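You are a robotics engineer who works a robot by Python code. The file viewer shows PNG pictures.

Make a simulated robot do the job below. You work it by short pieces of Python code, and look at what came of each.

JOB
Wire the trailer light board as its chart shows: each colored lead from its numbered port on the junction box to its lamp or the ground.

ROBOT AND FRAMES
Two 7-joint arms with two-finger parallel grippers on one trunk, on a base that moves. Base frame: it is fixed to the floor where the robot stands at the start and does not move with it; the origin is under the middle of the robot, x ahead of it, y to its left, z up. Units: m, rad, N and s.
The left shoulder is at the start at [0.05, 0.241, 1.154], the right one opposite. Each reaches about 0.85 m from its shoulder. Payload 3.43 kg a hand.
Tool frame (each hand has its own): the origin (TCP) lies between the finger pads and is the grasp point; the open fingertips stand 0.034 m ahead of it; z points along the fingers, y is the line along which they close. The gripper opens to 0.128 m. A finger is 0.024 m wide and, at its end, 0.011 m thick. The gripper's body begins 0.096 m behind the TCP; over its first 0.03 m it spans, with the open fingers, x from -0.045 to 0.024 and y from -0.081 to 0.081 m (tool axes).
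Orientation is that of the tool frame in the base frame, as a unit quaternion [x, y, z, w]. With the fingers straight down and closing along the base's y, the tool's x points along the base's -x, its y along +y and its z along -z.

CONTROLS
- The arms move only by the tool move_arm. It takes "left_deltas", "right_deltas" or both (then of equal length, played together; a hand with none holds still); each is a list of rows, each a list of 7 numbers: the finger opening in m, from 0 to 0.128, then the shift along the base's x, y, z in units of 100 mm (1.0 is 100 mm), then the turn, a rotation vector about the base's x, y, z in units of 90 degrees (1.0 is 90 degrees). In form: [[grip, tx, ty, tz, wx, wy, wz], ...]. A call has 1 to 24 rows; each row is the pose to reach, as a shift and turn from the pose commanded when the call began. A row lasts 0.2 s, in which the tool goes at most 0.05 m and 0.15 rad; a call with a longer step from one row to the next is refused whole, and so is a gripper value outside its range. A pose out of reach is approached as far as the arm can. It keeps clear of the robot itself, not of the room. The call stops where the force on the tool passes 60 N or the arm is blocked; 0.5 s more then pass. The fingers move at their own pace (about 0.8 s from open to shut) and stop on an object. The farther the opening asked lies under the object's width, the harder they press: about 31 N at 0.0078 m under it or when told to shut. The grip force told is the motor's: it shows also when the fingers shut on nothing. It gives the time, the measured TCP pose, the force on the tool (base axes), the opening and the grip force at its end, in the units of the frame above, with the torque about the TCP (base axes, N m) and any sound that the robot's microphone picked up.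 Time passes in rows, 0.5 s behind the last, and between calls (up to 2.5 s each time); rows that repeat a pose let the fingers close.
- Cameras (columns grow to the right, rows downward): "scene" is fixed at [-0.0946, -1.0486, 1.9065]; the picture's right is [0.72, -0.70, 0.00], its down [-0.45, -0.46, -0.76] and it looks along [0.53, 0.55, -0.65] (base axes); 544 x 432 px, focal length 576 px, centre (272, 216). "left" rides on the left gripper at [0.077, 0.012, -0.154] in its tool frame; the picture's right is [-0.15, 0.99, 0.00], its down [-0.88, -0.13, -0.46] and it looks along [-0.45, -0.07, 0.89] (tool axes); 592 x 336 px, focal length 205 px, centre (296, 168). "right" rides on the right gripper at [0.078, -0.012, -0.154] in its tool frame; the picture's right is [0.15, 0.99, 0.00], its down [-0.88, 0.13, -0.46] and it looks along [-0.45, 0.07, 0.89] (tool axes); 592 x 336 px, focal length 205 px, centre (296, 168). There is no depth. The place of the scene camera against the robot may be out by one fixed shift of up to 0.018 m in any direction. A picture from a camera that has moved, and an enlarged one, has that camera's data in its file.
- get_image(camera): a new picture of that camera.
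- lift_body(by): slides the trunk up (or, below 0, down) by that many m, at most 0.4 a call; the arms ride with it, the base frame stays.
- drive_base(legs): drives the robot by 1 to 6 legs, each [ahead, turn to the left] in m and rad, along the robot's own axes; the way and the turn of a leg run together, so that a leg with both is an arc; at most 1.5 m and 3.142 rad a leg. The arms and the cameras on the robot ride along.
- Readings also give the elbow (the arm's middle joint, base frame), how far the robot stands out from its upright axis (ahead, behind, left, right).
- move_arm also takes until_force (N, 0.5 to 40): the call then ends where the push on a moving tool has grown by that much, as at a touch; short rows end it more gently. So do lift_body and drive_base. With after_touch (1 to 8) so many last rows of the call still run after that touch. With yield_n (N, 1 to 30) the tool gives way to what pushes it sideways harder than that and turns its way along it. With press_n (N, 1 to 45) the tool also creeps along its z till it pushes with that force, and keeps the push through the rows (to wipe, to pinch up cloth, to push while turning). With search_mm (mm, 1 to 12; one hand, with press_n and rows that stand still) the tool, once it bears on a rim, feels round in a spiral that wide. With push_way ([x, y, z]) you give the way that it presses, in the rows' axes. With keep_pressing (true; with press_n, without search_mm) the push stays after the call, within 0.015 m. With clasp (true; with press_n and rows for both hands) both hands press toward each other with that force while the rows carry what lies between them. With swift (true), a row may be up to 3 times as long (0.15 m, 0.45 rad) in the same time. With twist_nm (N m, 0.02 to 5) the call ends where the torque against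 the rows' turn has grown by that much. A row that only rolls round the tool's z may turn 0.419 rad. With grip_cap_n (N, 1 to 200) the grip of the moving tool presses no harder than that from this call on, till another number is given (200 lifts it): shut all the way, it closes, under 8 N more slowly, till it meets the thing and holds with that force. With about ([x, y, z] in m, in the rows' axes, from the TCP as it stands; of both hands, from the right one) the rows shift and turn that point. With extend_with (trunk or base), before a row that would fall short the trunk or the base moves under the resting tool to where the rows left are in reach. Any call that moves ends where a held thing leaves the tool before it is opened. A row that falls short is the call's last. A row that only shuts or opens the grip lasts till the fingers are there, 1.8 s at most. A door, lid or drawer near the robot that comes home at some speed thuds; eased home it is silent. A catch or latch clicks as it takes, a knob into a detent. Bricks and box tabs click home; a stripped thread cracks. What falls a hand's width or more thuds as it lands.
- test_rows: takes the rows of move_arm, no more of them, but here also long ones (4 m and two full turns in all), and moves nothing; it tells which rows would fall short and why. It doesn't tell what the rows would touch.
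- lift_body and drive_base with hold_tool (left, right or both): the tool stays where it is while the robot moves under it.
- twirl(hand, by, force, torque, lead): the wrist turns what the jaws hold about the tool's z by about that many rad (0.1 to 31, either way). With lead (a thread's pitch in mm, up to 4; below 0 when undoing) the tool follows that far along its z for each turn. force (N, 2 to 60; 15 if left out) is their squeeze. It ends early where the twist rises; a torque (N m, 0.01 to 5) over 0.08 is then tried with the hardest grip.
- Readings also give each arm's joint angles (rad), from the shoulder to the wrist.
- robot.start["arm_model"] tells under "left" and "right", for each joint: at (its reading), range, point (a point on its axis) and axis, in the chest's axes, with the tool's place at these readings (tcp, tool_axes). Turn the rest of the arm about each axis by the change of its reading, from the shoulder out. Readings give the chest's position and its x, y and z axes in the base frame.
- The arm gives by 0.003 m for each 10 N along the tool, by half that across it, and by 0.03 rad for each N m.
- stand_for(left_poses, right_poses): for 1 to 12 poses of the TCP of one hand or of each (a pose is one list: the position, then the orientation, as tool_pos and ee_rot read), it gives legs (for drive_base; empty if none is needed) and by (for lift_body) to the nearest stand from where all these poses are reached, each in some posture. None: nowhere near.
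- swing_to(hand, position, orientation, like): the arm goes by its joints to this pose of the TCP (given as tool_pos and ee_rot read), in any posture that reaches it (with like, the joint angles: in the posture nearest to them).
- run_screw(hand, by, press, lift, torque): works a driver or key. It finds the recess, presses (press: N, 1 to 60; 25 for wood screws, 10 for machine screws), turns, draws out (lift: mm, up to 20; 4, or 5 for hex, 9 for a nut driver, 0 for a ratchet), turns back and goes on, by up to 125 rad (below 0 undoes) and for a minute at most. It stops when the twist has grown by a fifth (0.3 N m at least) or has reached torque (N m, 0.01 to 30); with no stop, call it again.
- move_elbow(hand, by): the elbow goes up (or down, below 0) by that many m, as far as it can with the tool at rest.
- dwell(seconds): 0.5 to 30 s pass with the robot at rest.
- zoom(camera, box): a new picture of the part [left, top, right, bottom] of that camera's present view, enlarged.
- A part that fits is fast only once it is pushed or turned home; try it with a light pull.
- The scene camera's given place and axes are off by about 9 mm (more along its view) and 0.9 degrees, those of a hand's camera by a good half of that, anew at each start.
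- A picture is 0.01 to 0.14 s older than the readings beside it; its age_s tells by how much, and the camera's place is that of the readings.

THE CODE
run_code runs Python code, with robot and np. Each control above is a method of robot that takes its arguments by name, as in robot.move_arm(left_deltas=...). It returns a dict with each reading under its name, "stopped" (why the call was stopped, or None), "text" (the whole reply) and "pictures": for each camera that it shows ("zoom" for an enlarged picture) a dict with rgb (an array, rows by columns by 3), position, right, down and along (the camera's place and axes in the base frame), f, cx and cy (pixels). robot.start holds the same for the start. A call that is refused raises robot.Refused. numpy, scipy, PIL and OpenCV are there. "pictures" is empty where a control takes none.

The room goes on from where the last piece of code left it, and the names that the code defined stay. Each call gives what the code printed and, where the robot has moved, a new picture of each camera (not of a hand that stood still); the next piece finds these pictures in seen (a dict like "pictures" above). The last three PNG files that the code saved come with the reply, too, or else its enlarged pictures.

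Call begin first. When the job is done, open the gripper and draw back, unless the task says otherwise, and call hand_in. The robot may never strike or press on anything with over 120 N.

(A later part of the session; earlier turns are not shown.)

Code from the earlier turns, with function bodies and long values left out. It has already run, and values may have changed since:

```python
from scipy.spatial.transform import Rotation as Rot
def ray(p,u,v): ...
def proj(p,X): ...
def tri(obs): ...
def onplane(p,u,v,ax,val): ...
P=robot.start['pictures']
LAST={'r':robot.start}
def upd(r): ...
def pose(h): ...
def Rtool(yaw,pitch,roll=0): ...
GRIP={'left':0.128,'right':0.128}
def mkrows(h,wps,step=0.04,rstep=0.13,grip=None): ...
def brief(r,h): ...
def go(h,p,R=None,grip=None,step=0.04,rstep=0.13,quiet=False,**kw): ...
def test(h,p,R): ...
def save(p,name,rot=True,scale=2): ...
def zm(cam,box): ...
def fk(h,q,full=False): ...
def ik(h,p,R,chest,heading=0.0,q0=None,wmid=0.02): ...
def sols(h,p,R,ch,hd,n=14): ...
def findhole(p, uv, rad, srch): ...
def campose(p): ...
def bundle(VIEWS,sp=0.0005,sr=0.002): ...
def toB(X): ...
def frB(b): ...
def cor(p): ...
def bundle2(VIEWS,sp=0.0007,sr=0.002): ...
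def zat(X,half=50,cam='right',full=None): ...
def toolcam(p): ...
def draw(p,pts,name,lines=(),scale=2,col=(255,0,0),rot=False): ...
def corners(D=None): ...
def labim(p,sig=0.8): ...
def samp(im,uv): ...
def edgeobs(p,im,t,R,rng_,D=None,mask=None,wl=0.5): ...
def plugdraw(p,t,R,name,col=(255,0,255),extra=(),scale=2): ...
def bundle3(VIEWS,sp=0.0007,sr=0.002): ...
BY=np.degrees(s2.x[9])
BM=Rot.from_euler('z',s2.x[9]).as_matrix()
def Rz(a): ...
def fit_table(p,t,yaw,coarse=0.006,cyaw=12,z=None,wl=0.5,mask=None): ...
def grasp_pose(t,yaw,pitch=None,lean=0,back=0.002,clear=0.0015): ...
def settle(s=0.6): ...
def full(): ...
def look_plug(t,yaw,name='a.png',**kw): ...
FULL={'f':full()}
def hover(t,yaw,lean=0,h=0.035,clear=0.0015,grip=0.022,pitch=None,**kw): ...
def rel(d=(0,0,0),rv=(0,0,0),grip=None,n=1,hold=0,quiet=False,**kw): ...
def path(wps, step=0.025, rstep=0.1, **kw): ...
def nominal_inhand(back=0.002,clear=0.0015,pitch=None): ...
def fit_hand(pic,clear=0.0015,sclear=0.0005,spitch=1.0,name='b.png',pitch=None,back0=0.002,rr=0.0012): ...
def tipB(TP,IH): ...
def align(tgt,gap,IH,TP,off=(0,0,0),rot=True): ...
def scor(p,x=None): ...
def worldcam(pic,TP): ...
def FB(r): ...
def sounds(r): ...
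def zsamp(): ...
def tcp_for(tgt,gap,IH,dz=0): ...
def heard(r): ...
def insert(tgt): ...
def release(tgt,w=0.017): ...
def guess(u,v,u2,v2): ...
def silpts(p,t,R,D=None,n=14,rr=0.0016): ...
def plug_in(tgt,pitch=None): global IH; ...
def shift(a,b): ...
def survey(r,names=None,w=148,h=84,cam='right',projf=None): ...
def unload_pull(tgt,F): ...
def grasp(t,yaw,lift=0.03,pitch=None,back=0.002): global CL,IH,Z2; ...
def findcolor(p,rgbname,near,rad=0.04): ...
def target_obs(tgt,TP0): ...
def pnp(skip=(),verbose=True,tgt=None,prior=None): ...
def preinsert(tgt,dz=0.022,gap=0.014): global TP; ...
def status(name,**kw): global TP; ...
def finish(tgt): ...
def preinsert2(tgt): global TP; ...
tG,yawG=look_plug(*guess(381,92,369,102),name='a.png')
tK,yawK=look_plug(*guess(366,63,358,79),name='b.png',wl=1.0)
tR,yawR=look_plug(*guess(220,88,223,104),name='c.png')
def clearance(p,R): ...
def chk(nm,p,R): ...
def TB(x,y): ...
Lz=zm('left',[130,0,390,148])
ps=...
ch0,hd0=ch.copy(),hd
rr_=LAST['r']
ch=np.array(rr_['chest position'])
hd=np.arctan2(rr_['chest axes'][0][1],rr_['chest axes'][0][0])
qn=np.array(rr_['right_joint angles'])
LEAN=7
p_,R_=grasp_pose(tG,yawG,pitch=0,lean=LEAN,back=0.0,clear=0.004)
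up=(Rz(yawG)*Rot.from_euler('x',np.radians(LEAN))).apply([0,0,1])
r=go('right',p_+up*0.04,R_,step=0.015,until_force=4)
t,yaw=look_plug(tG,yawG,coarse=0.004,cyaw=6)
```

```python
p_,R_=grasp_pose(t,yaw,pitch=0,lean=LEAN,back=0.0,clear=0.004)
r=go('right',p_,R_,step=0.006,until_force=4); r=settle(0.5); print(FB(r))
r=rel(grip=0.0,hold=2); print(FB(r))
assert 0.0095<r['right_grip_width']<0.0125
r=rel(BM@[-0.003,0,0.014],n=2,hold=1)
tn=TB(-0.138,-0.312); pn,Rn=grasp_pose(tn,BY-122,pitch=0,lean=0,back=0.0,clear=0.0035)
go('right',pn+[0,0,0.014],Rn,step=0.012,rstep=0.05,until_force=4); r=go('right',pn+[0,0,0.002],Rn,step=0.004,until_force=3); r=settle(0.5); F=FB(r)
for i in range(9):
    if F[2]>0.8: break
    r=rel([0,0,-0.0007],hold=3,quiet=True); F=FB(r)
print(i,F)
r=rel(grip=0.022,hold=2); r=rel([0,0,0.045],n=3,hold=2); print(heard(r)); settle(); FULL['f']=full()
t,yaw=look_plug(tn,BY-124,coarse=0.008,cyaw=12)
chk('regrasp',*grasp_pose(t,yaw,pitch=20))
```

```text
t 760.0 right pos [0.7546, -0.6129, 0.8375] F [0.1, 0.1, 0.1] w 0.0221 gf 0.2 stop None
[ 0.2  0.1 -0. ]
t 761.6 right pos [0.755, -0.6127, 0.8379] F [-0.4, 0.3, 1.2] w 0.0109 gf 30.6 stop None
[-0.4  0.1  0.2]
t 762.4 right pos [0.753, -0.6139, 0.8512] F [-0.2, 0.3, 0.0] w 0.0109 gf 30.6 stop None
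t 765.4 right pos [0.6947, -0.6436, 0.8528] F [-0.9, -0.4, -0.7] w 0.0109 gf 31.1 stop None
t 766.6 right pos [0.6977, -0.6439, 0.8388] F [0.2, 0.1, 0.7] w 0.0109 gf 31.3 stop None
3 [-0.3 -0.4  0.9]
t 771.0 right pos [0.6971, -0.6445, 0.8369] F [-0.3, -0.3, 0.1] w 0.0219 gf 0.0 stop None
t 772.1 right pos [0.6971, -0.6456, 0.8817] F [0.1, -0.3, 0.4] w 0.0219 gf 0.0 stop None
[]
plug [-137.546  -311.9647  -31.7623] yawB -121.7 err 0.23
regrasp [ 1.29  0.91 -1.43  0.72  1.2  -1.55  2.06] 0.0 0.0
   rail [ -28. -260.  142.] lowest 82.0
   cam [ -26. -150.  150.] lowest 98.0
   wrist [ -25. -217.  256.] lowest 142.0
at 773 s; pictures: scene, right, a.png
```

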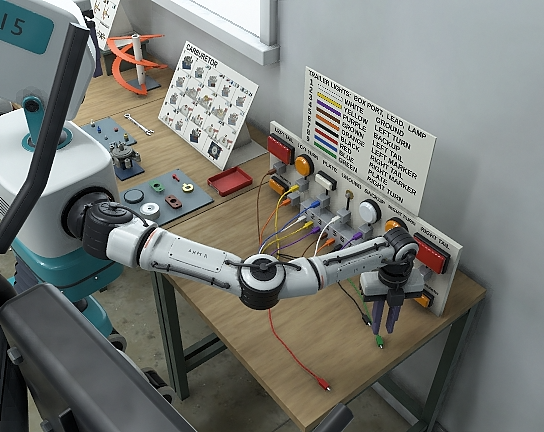

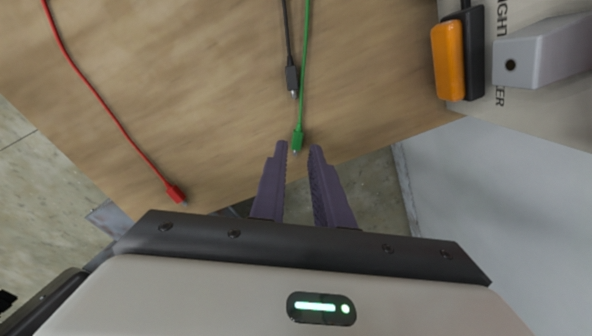

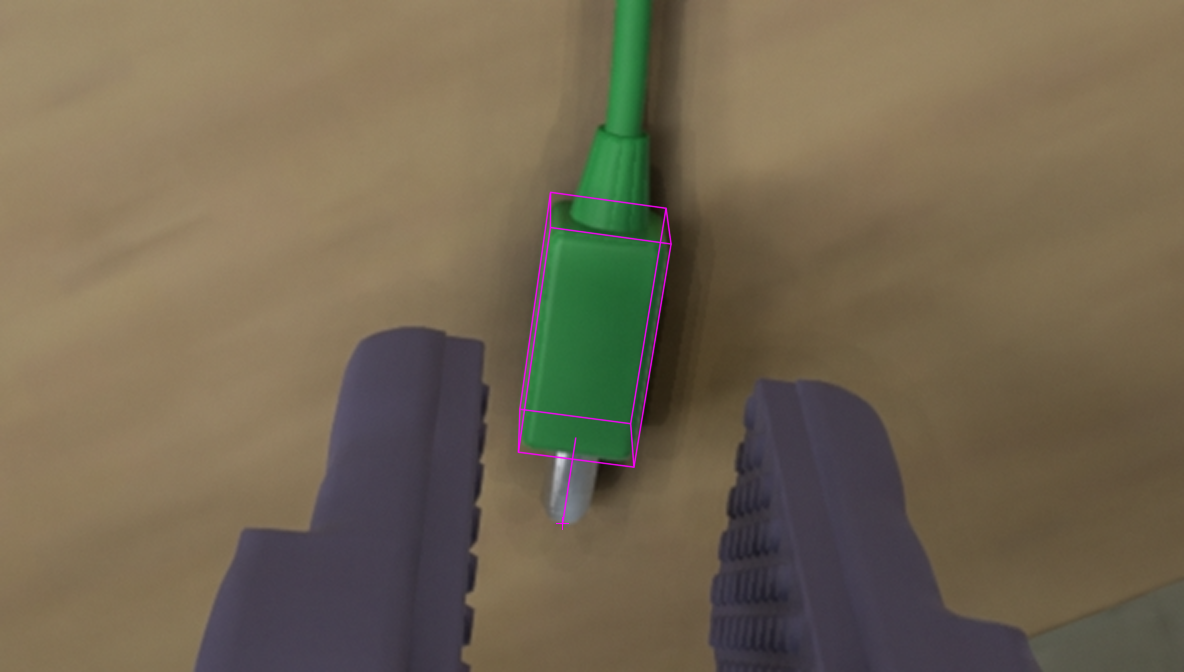

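```python
PITCH=20
hover(t,yaw,until_force=4)
t,yaw=look_plug(t,yaw,coarse=0.003,cyaw=3)
ok=grasp(t,yaw,back=0.0025); print(ok)
if ok:
    r=path([((-0.14,-0.26,0.08),-100,20),((-0.14,-0.20,0.13),-45,20),((-0.10,-0.172,0.135),0,20),((-0.07,-0.172,0.125),0,20)]); settle()
    save(full(),'c.png',True,2)
```

```text
t 773.9 right pos [0.7063, -0.6316, 0.8722] F [0.1, -1.1, -0.4] w 0.0219 gf 0.0 stop None
plug [-136.5114 -311.4773  -31.7623] yawB -121.5 err 0.2
touch 6 [-0.1 -0.5  2.4] [ 1.4462 -1.3091]
shift 3.9 clear 0.91 [-0.4  0.1 -0.1]
t 785.4 right pos [0.7046, -0.6353, 0.8672] F [0.4, -1.0, -0.2] w 0.011 gf 31.0 stop None
inhand back 1.6 clear 0.9 dpitch 0.0 res [0.1 0.5 0.5 0.3 0.3 0.7 0.4 0.2 0.2 0.4 1. ]
True
t 792.0 right pos [0.7738, -0.5213, 0.9644] F [0.5, 0.3, -0.5] w 0.011 gf 31.9 stop None
at 793 s; pictures: scene, right, a.png, b.png, c.png
```

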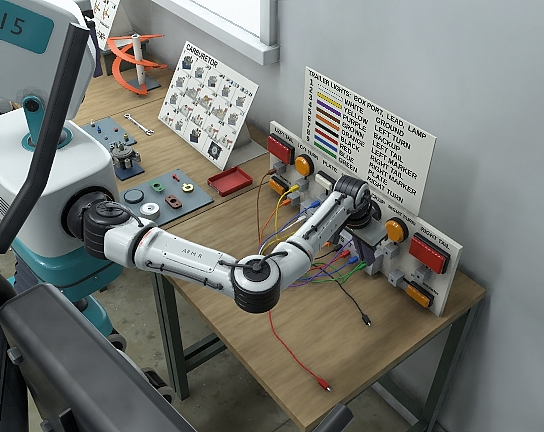

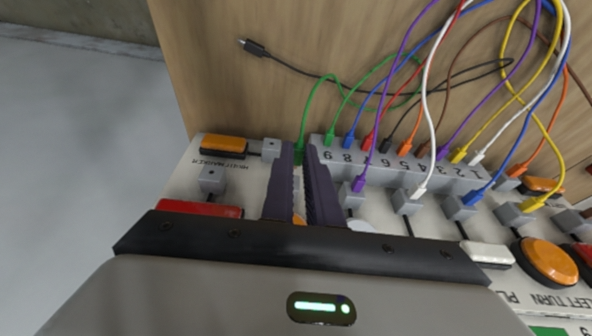

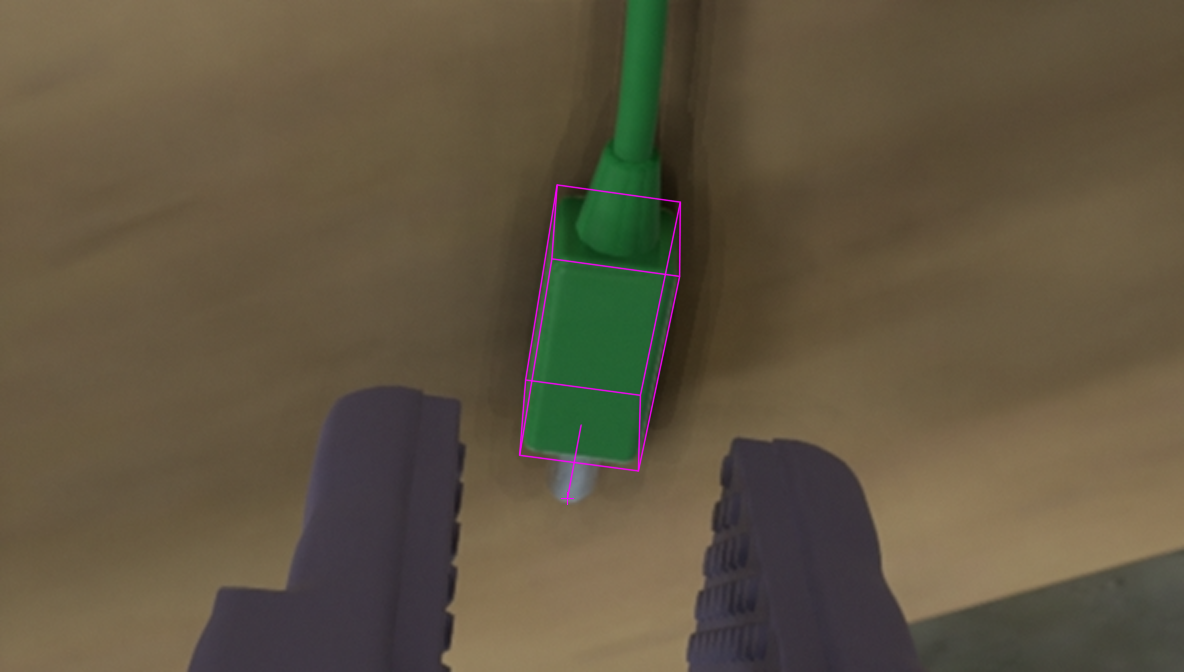

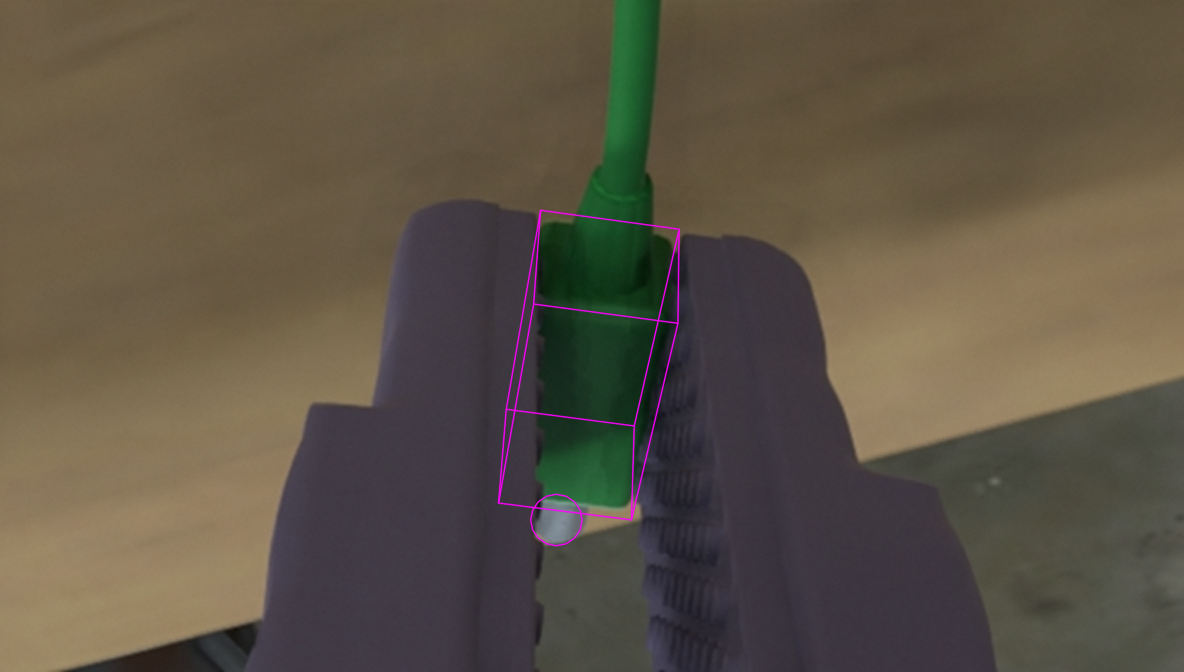

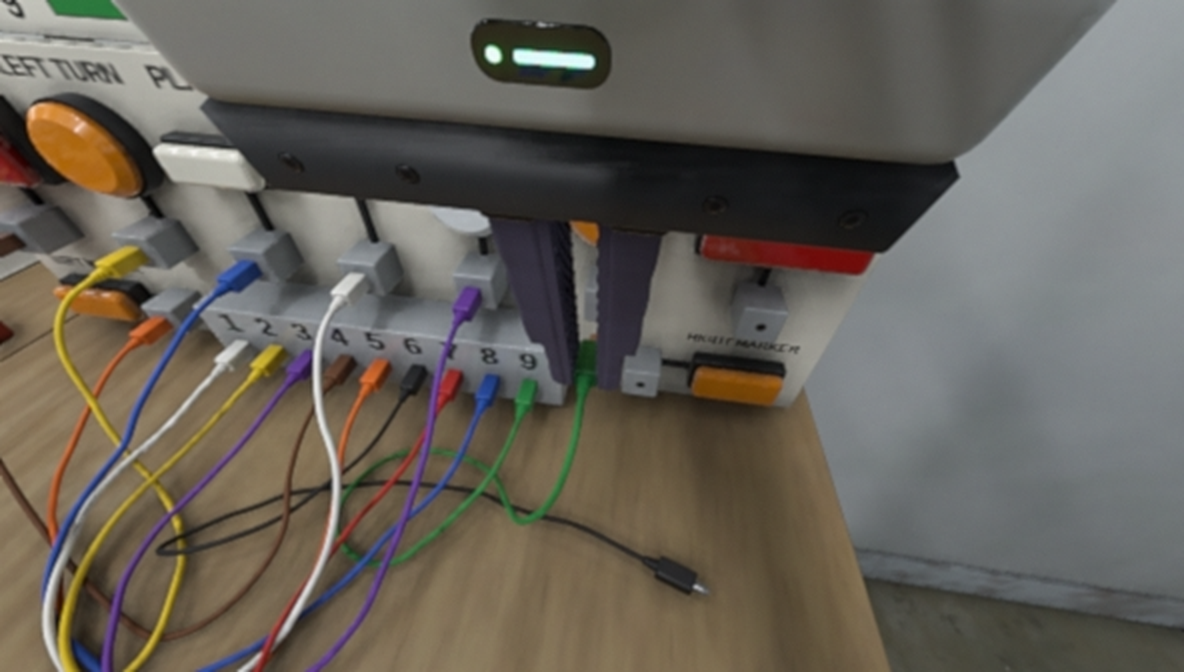

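```python
e=preinsert2('RTURN')
if np.abs(e[1:]).max()<1.0 and abs(e[0]+7)<1.5: print(finish('RTURN'))
```

```text
[-0.3  0.2  0.2]
target hole: shift px [1.2 0.6] scale 1.141 n 26 score 43
pnp ['RM', 'RTURN'] d [ 0.4 -0.5 -0.   0.8 -1.1  0.1] sd [0.41 0.18 0.34] maxres 0.76
tip-hole mm [-8.34 -0.87  0.2 ] rot deg [ 0.03 -0.23  0.05]
t 796.2 right pos [0.8132, -0.5269, 0.9423] F [-0.2, -0.4, 0.1] w 0.011 gf 31.1 stop None
target hole: shift px [ 0.1 -0.1] scale 1.121 n 22 score 43
pnp ['RM', 'RTAIL', 'RTURN'] d [ 1.2  0.3  0.2 -0.1 -0.2  1. ] sd [0.2  0.15 0.13] maxres 0.08
tip-hole mm [-5.7   0.13 -0.73] rot deg [-0.08  0.62  0.09]
inhand back 1.5 clear 0.9 dpitch 0.0 res [0.3 0.5 0.5 0.5 0.3 0.7 0.5 0.1 0.3 0.7 1.1]
t 797.6 right pos [0.817, -0.5264, 0.9441] F [-0.4, 0.1, 0.1] w 0.011 gf 30.9 stop None
(0.0, (0.1, 0.0, 0.2))
(1.5, (0.0, 0.3, -0.1))
(3.0, (-1.1, 0.7, 0.3))
(4.5, (-2.7, 0.5, -1.0))
(6.0, (-3.8, 0.7, -0.1))
(7.5, (-5.9, 0.6, 0.8))
(9.0, (-7.3, 1.3, 0.6))
(10.5, (-9.2, 1.2, 1.1))
(12.0, (-10.6, 0.6, 1.3))
(13.5, (-7.9, 0.7, -0.2), 'heard: snap')
(15.0, (-8.0, 0.7, 0.3))
(16.5, (-10.3, 1.3, 0.1))
(18.0, (-14.6, 0.5, 0.9))
snap True
[-2.6  0.2 -1.6] []
[ 1.  -1.7 -2.2] []
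[ 1.6 -1.7 -2.2] []
[ 1.8 -2.  -2. ] []
[ 1.7 -1.5 -2.4] []
[ 4.4 -1.8 -2.7] []
pnp ['RM', 'RTAIL'] d [ 0.9  0.3 -0.  -0.1 -0.2  0.3] sd [0.25 0.2  0.14] maxres 0.06
tip-hole mm [10.81 -0.09 -0.17] rot deg [-0.01 -0.19 -0.06]
open [ 0.5 -0.7 -0.8] 0.0169 []
t 819.1 right pos [0.7832, -0.5216, 1.0231] F [-0.4, 0.2, 0.5] w 0.0169 gf 0.1 stop None
[]
True
at 819 s; pictures: scene, right, b.png, a.png, c.png
```

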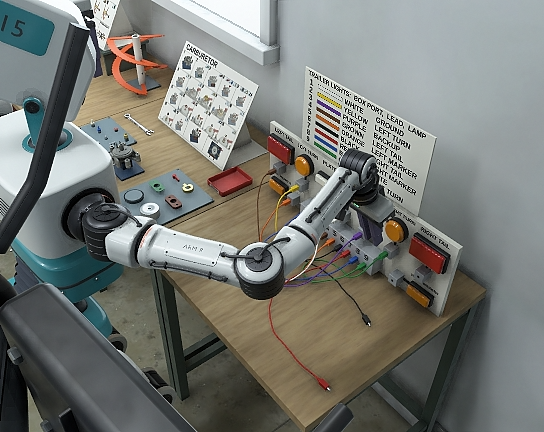

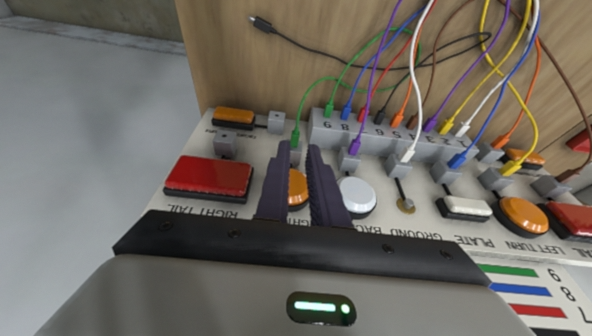

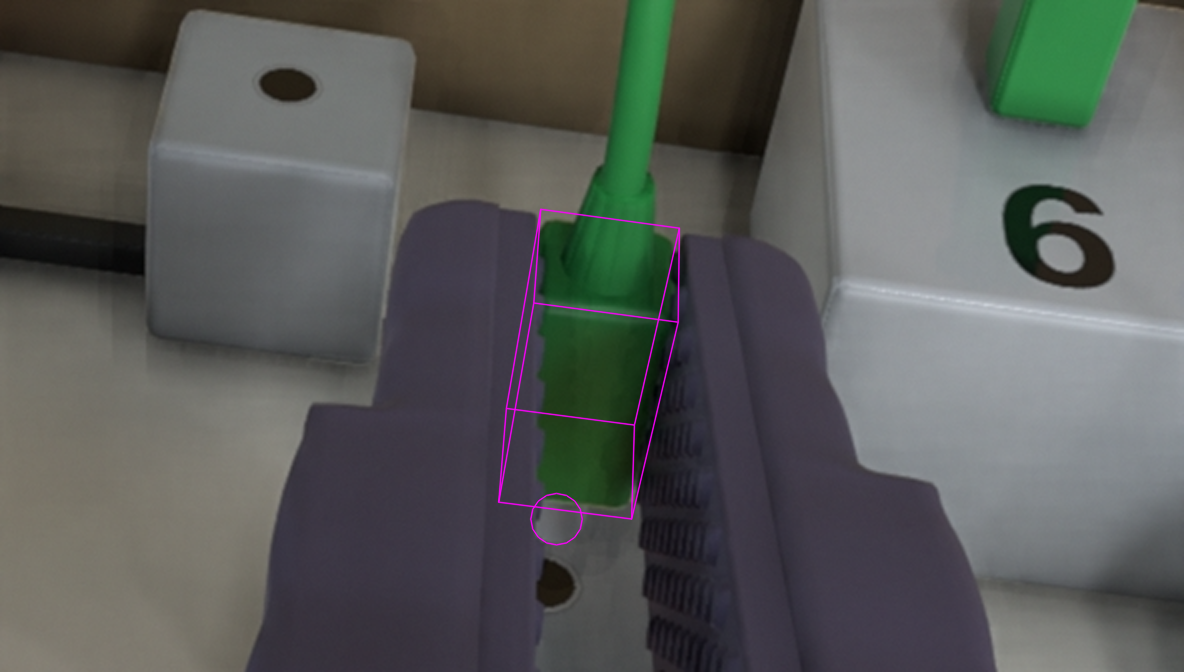

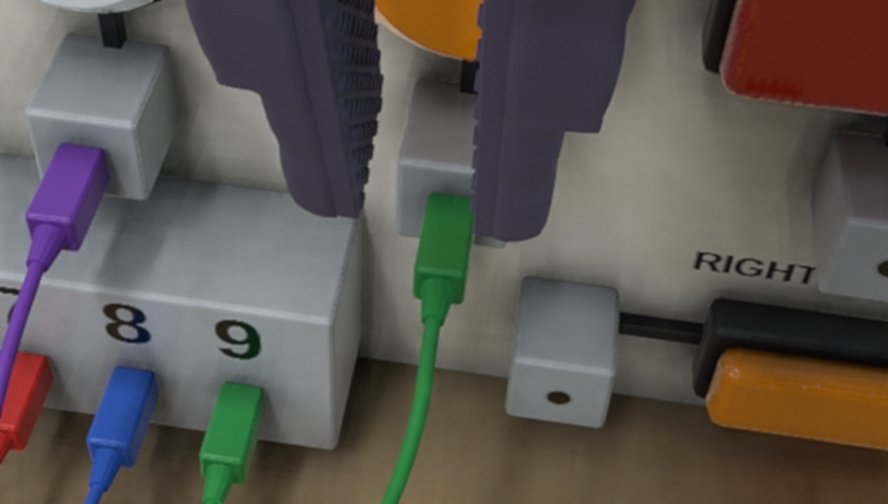

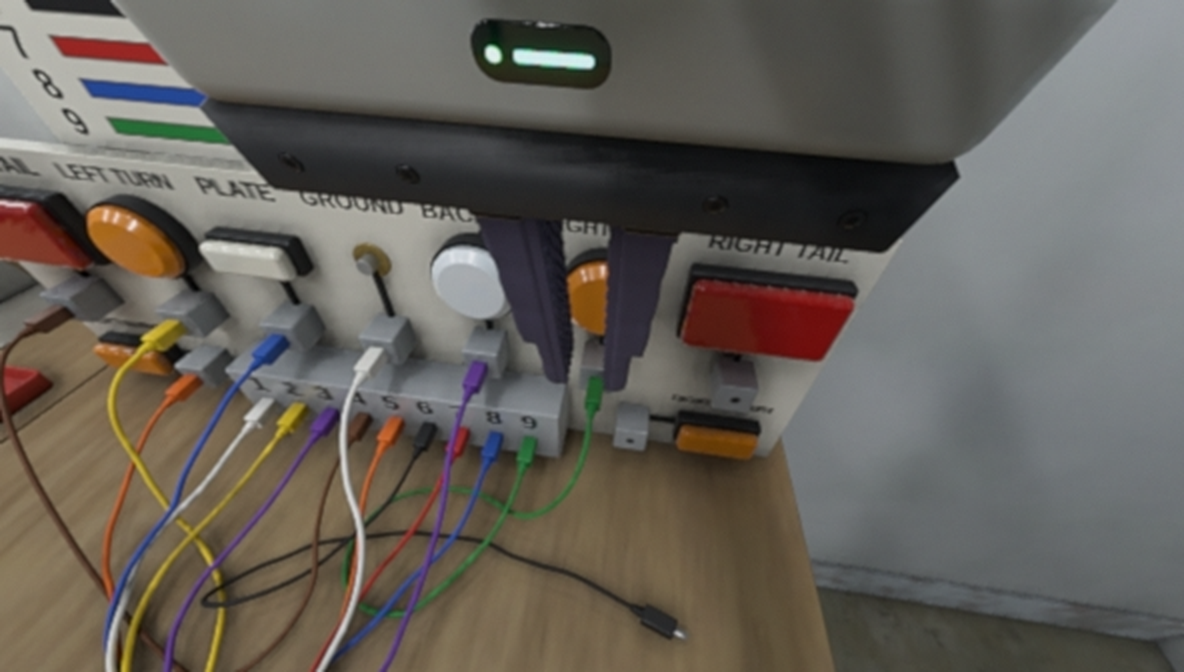

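```python
GRIP['right']=0.022
p_,R_=grasp_pose(tK,yawK,pitch=0,back=0.0,clear=0.003); chk('black up',p_,R_)
r=path([((-0.13,-0.23,0.19),-40,12)],step=0.04,rstep=0.13)
r=go('right',p_+BM@[-0.02,0,0.12],R_)
r=go('right',p_+[0,0,0.04],R_,step=0.015,until_force=4); settle(); FULL['f']=full()
t,yaw=look_plug(tK,yawK,coarse=0.008,cyaw=9,wl=1.0)
```

```text
black up [ 1.26  1.04 -1.37  0.91  1.49 -1.42  1.81] 0.0 0.0
   rail [ -39. -232.   95.] lowest 95.0
   cam [ -68. -133.  144.] lowest 144.0
   wrist [ -60. -229.  169.] lowest 169.0
t 820.8 right pos [0.7068, -0.5745, 1.0287] F [-0.7, -0.6, -0.3] w 0.0219 gf 0.2 stop None
t 823.3 right pos [0.7069, -0.5785, 0.958] F [-0.4, 0.1, 1.5] w 0.0219 gf 0.0 stop None
t 827.1 right pos [0.7256, -0.5814, 0.875] F [1.2, 0.5, -0.9] w 0.0219 gf 0.0 stop None
plug [-111.7205 -247.6471  -31.7623] yawB -105.3 err 0.73
at 828 s; pictures: scene, right, a.png
```

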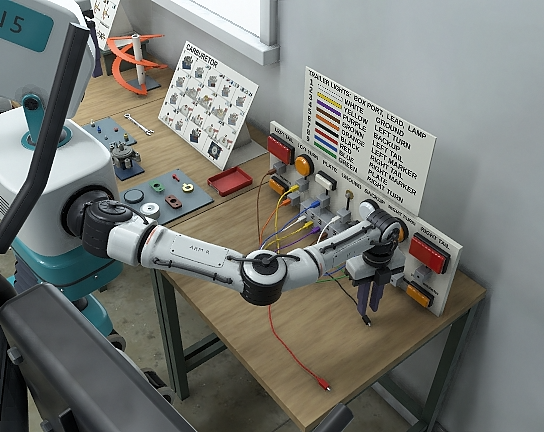

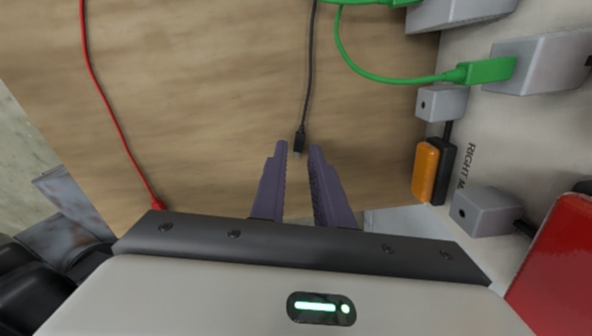

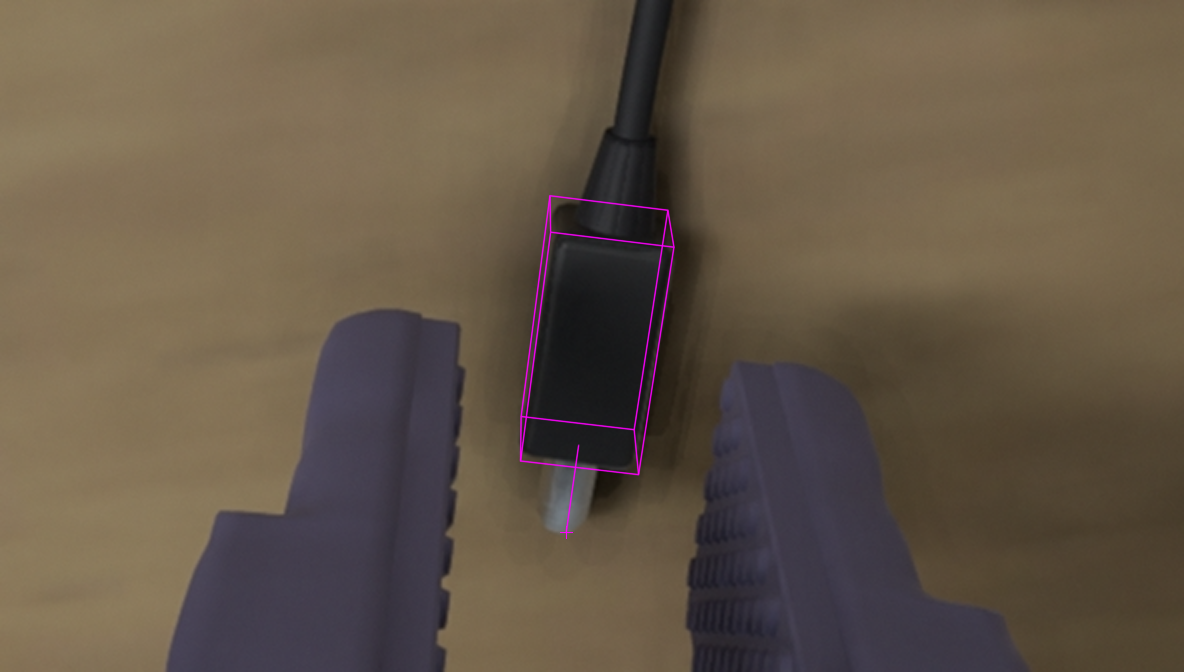

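```python
FULL['f']=full()
print(toB(t)*1000 if np.ndim(t)==1 else t, yaw, yaw-BY, GRIP, PITCH)
t,yaw=look_plug(t,yaw,coarse=0.003,cyaw=3,wl=1.0)
print(toB(t)*1000,yaw-BY)
import inspect
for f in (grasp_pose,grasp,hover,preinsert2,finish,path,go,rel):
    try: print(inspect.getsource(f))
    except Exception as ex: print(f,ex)
```

```text
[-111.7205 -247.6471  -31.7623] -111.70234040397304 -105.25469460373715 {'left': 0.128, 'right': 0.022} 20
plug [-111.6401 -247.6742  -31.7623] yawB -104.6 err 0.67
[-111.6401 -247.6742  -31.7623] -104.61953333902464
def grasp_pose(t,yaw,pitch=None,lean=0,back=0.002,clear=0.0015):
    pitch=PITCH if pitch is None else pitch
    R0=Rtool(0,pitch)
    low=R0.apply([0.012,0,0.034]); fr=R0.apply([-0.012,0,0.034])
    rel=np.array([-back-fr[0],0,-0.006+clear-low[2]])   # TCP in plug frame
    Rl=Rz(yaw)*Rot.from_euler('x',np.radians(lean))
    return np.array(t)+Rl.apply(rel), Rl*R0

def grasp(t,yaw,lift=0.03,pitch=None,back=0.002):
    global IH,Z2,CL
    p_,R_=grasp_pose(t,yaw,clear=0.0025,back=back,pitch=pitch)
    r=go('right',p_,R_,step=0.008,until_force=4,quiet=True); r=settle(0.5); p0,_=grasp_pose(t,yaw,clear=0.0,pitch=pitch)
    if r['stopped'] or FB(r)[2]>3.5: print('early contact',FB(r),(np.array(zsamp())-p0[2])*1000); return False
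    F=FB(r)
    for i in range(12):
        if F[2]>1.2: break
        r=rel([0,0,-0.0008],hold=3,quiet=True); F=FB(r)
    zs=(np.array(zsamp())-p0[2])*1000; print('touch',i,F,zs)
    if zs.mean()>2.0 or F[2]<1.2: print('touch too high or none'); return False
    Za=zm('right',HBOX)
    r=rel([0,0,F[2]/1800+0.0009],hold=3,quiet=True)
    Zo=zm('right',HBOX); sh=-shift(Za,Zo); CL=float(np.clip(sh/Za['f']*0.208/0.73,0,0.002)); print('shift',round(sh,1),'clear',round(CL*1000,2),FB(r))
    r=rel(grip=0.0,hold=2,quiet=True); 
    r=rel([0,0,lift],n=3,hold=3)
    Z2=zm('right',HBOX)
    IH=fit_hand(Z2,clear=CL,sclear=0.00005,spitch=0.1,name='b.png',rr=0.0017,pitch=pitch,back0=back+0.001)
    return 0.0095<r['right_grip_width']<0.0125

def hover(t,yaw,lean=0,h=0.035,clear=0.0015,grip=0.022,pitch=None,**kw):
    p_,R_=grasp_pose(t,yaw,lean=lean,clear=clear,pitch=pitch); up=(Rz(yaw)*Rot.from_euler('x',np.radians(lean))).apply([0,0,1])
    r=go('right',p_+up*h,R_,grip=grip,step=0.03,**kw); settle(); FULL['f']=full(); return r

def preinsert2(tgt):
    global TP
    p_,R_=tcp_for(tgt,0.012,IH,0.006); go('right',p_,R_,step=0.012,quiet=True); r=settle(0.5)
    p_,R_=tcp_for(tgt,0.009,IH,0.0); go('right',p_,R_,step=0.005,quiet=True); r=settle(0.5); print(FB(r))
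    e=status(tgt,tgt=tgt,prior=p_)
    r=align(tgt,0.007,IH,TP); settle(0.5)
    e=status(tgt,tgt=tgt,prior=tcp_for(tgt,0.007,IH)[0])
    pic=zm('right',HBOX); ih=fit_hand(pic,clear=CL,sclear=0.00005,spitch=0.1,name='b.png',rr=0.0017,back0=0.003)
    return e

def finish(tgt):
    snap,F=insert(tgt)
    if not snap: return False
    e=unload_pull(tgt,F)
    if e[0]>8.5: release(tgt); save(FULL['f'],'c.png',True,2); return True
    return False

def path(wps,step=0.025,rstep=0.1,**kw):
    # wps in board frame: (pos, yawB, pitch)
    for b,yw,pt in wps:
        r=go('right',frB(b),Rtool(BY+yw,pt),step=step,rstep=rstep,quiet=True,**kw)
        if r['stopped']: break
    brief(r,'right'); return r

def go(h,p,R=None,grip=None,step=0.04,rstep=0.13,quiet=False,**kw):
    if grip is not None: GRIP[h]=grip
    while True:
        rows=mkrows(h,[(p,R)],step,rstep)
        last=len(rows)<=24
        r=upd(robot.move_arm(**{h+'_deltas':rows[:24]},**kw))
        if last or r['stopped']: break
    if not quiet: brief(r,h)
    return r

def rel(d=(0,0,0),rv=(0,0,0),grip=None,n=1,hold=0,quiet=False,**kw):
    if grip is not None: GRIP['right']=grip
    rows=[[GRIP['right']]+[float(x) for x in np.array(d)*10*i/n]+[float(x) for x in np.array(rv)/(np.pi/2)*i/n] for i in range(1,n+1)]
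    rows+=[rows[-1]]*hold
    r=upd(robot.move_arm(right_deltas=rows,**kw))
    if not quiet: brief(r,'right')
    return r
at 828 s; pictures: a.png
```

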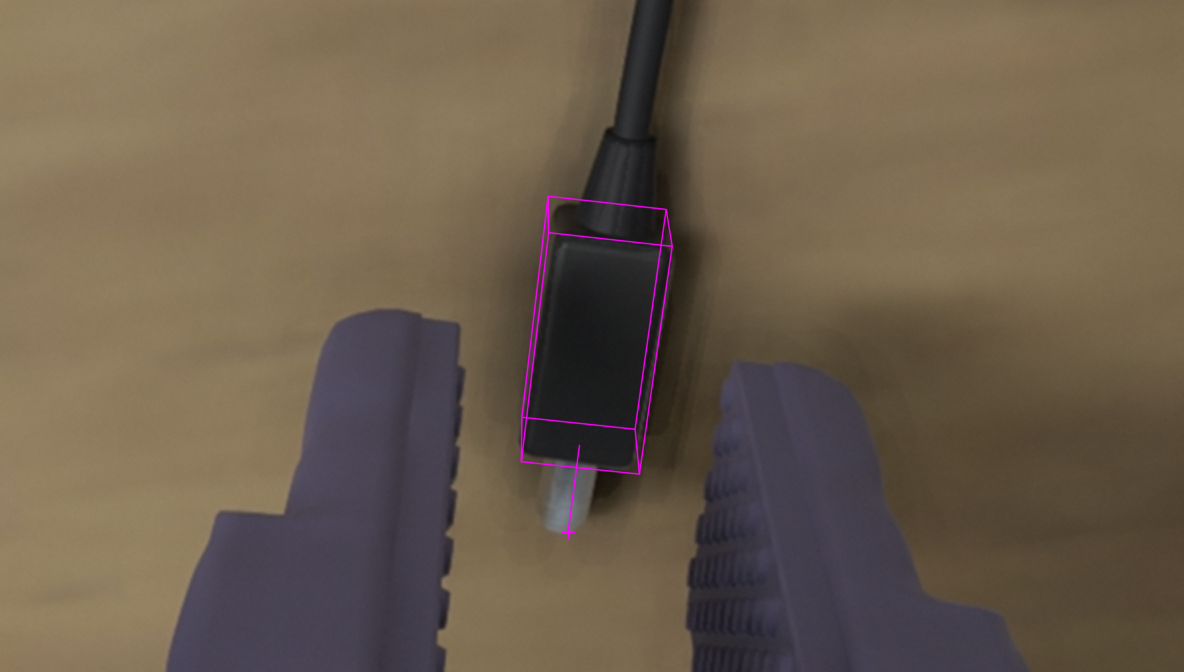

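```python
sc=robot.get_image(camera='scene')['pictures']['scene']
save(sc,'c.png',False,2)
save(FULL['f'],'b.png',True,2)
p_,R_=grasp_pose(t,yaw,pitch=0,back=0.0,clear=0.003)
chk('black up',p_,R_)
p2,R2=grasp_pose(TB(-0.150,-0.310),BY-110,pitch=0,back=0,clear=0.003)
chk('black put',p2,R2)
p3,R3=grasp_pose(TB(-0.150,-0.310),BY-110,pitch=25,back=0.003,clear=0.0015)
chk('black regrasp',p3,R3)
```

```text
black up [ 1.26  1.04 -1.37  0.91  1.49 -1.42  1.78] 0.0 0.0
   rail [ -39. -229.   95.] lowest 95.0
   cam [ -71. -132.  144.] lowest 144.0
   wrist [ -59. -227.  169.] lowest 169.0
black put [ 1.21  1.15 -1.31  0.88  1.51 -1.42  1.73] 0.0 0.0
   rail [ -76. -299.   95.] lowest 95.0
   cam [ -99. -199.  144.] lowest 144.0
   wrist [ -96. -295.  169.] lowest 169.0
black regrasp [ 1.3   1.02 -1.52  1.03  1.16 -1.54  2.07] 0.0 0.0
   rail [ -48. -222.  134.] lowest 76.0
   cam [ -68. -114.  134.] lowest 85.0
   wrist [ -51. -170.  245.] lowest 133.0
at 828 s; pictures: c.png, b.png
```

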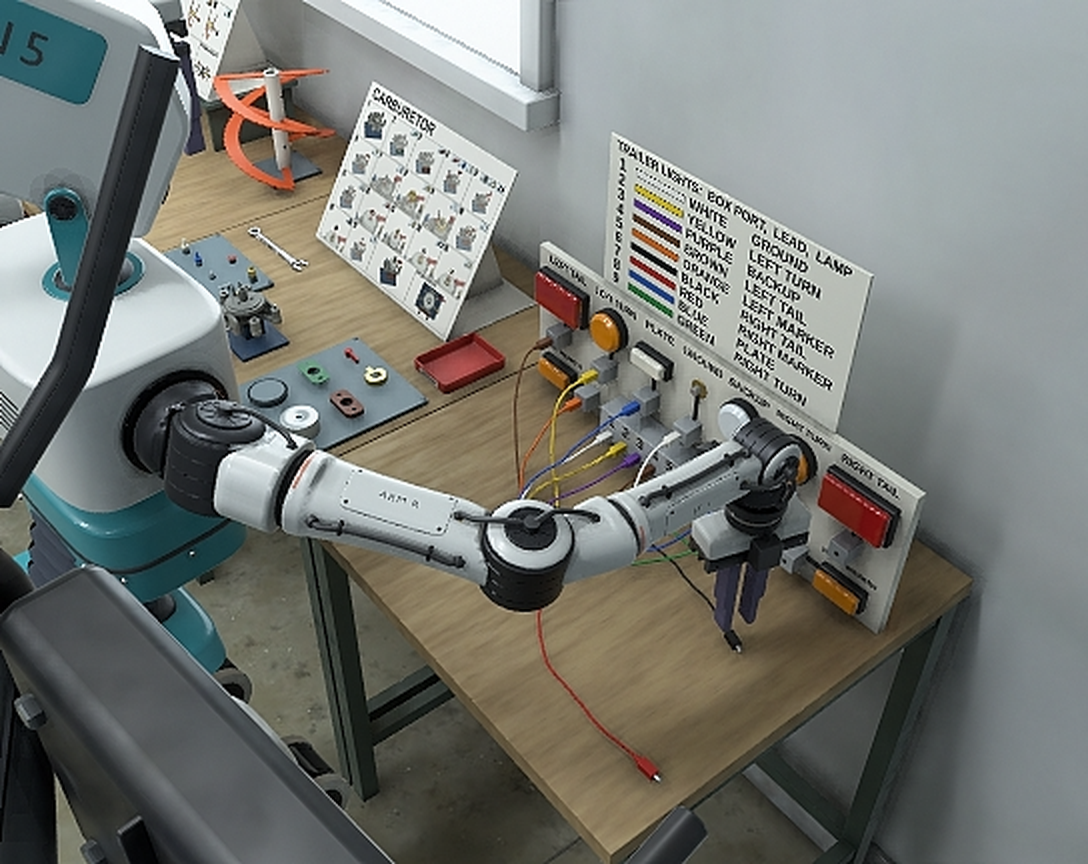

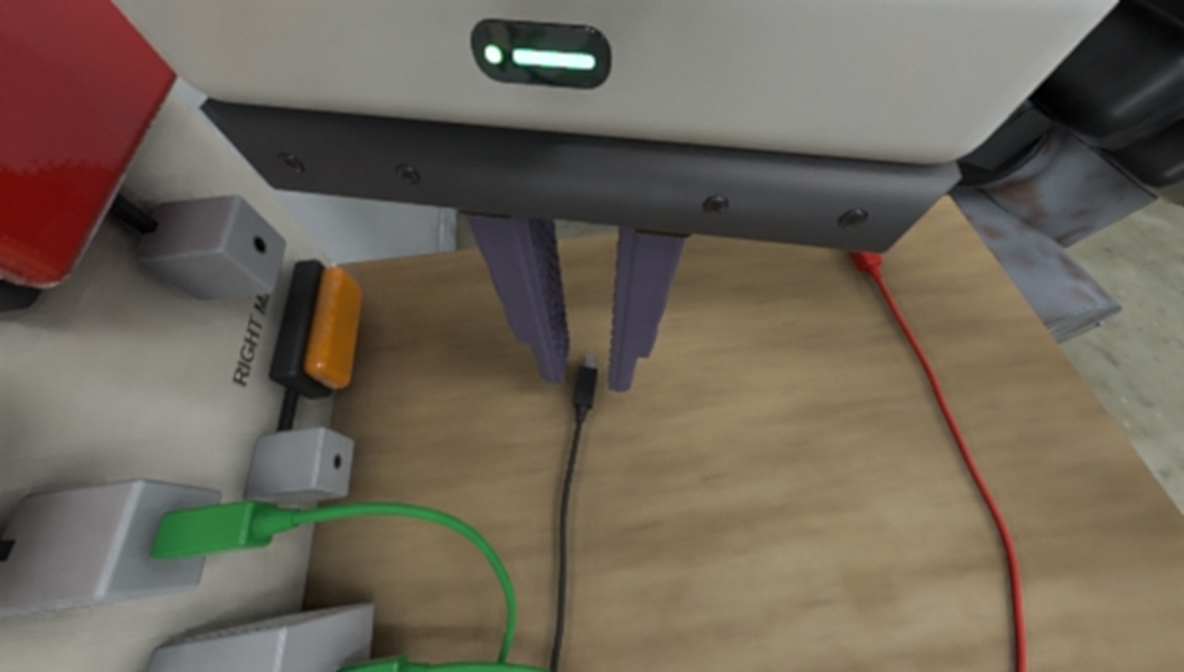

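```python
p_,R_=grasp_pose(t,yaw,pitch=0,back=0.0,clear=0.003)
r=go('right',p_,R_,step=0.006,until_force=4); r=settle(0.5); print(FB(r),r['stopped'])
if not r['stopped'] and FB(r)[2]<3.5:
    r=rel(grip=0.0,hold=2)
    r=rel([0,0,0.014],n=2,hold=1)
    print(r['right_grip_width'])
    FULL['f']=full(); save(FULL['f'],'c.png',True,2)
```

```text
t 829.6 right pos [0.7268, -0.5804, 0.8384] F [-0.1, -0.2, 0.6] w 0.0219 gf 0.1 stop None
[0.1 0.1 0. ] None
t 831.3 right pos [0.7278, -0.579, 0.8374] F [-0.7, -0.5, 0.5] w 0.0108 gf 31.2 stop None
t 832.1 right pos [0.7268, -0.5799, 0.8524] F [-0.1, 0.6, -0.4] w 0.0108 gf 31.2 stop None
0.0108
at 832 s; pictures: scene, right, c.png
```

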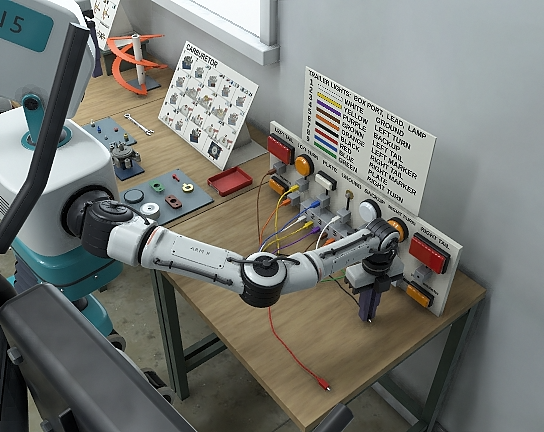

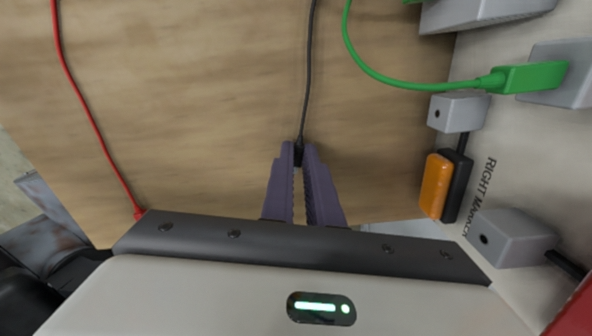

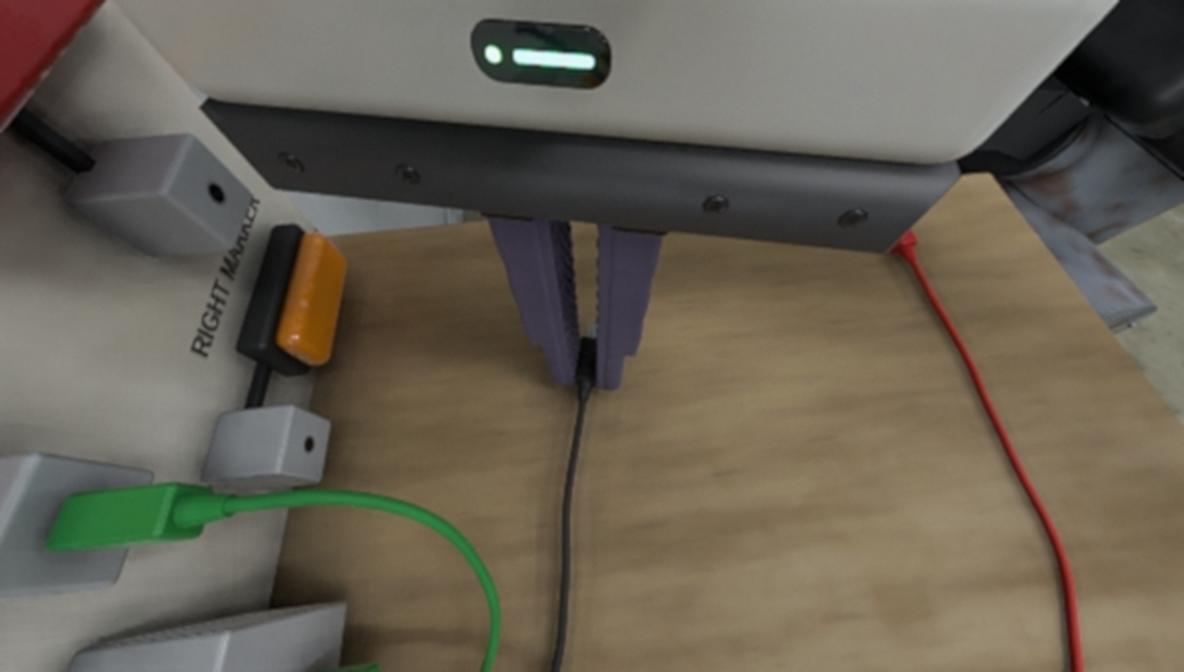

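```python
p2,R2=grasp_pose(TB(-0.150,-0.310),BY-110,pitch=0,back=0,clear=0.003)
r=go('right',p2+np.array([0,0,0.014]),R2,step=0.012,until_force=4); 
if not r['stopped']:
    r=go('right',p2+np.array([0,0,0.002]),R2,step=0.005,until_force=4); r=settle(0.5); F=FB(r); print(F)
    for i in range(8):
        if F[2]>0.9: break
        r=rel([0,0,-0.0007],hold=2,quiet=True); F=FB(r); print(i,F)
    r=rel(grip=0.022,hold=2)
    r=rel([0,0,0.045],n=4,hold=2)
FULL['f']=full(); save(FULL['f'],'c.png',True,2)
```

```text
t 835.5 right pos [0.6818, -0.6395, 0.8504] F [0.1, 0.1, 0.4] w 0.0108 gf 30.9 stop None
t 836.5 right pos [0.6837, -0.6398, 0.8399] F [0.4, 0.3, -1.2] w 0.0108 gf 31.6 stop None
[-0.2 -0.1  0. ]
0 [0.6 0.5 0.1]
1 [-0.1 -0.1 -0.1]
2 [-0.4 -0.4  1.8]
t 840.2 right pos [0.6839, -0.6392, 0.8375] F [0.2, 0.4, 0.0] w 0.0218 gf 0.1 stop None
t 841.5 right pos [0.6834, -0.64, 0.883] F [0.9, -0.1, -0.4] w 0.0218 gf 0.0 stop None
at 842 s; pictures: scene, right, c.png
```

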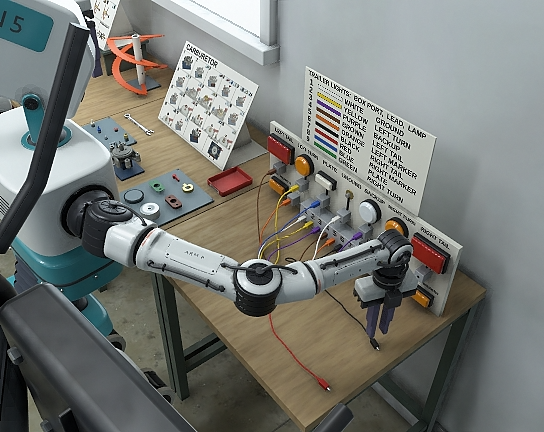

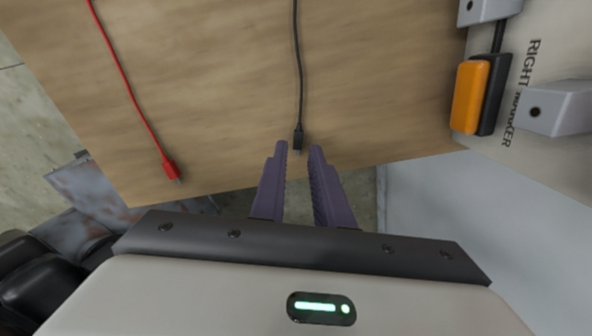

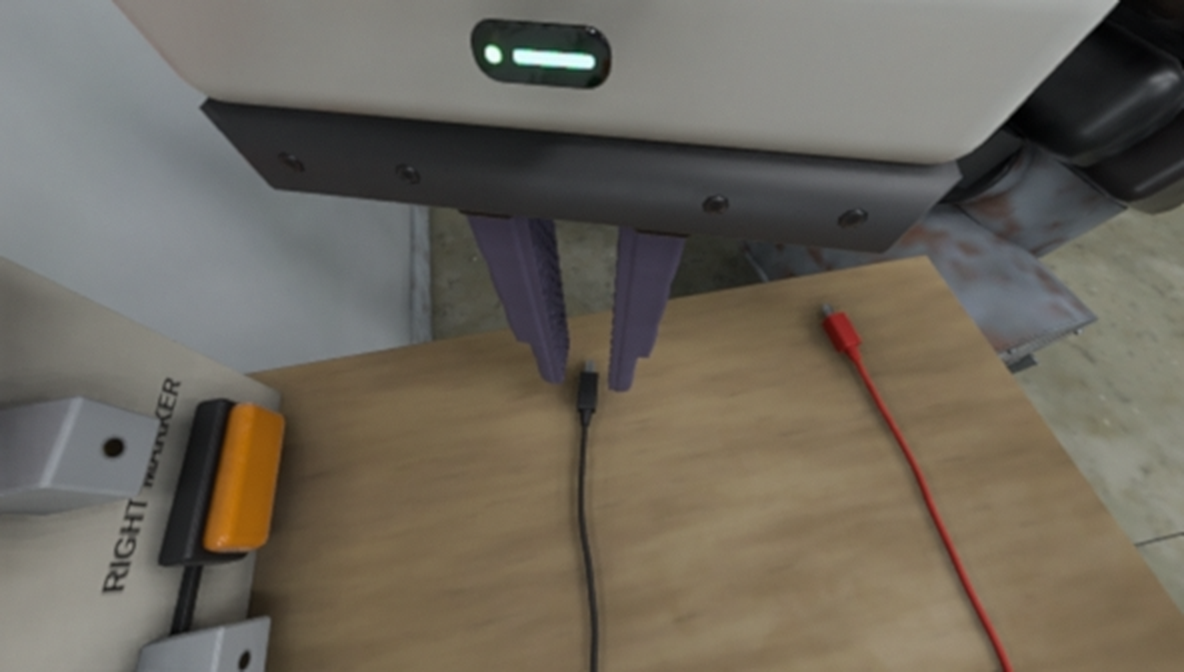

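```python
tK,yawK=look_plug(TB(-0.150,-0.310),BY-110,coarse=0.004,cyaw=6,wl=1.0)
PITCH=25
t,yaw=look_plug(tR,yawR,coarse=0.01,cyaw=10)
p_,R_=grasp_pose(t,yaw,back=0.003); chk('red',p_,R_)
```

```text
plug [-148.9075 -310.9083  -31.7623] yawB -105.9 err 0.32
plug [-315.1077 -318.8778  -31.7623] yawB -88.5 err 0.03
red [ 0.61  1.71 -1.09  1.94  1.07 -1.27  2.09] 0.0 0.0
   rail [-250. -275.   99.] lowest 76.0
   cam [-309. -179.  108.] lowest 85.0
   wrist [-268. -224.  157.] lowest 133.0
at 842 s; pictures: a.png
```

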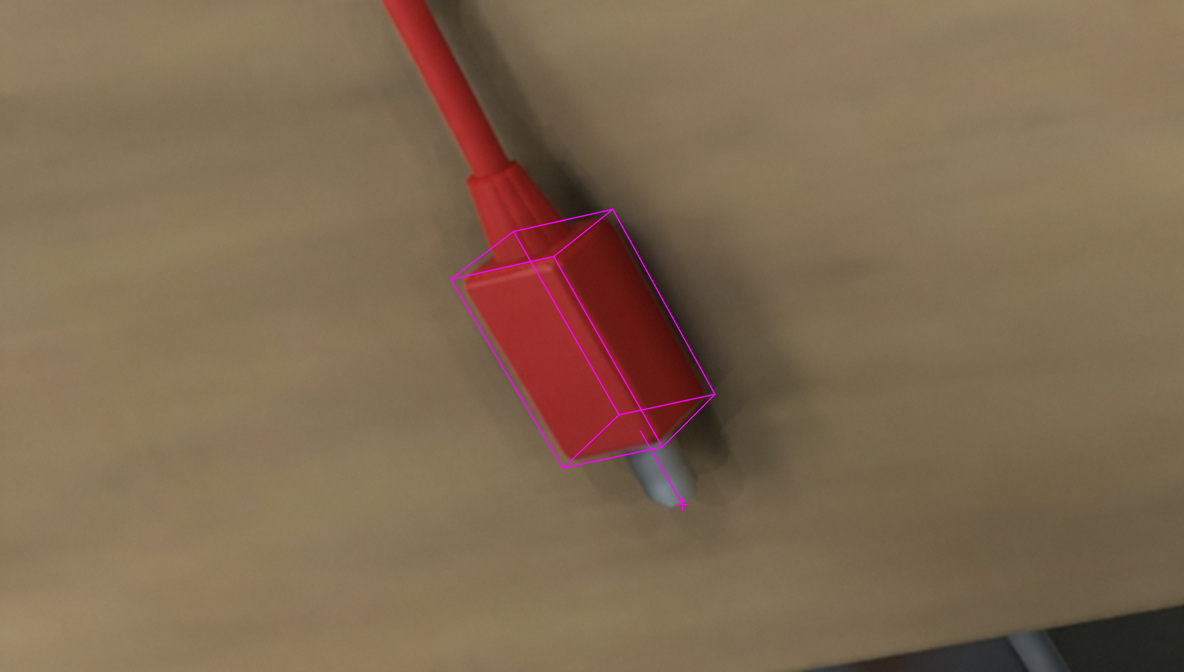

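```python
path([((-0.20,-0.30,0.09),-100,10),((-0.30,-0.295,0.08),-90,25)],until_force=6)
r=hover(t,yaw,until_force=6)
t,yaw=look_plug(t,yaw,coarse=0.003,cyaw=3)
```

```text
t 849.2 right pos [0.5296, -0.6178, 0.919] F [0.4, -0.2, -0.5] w 0.0218 gf 0.1 stop None
t 851.7 right pos [0.5133, -0.6127, 0.8718] F [-0.4, 0.7, 0.6] w 0.0218 gf 0.0 stop None
plug [-314.5876 -320.6041  -31.7623] yawB -88.3 err 0.01
at 852 s; pictures: scene, right, a.png
```

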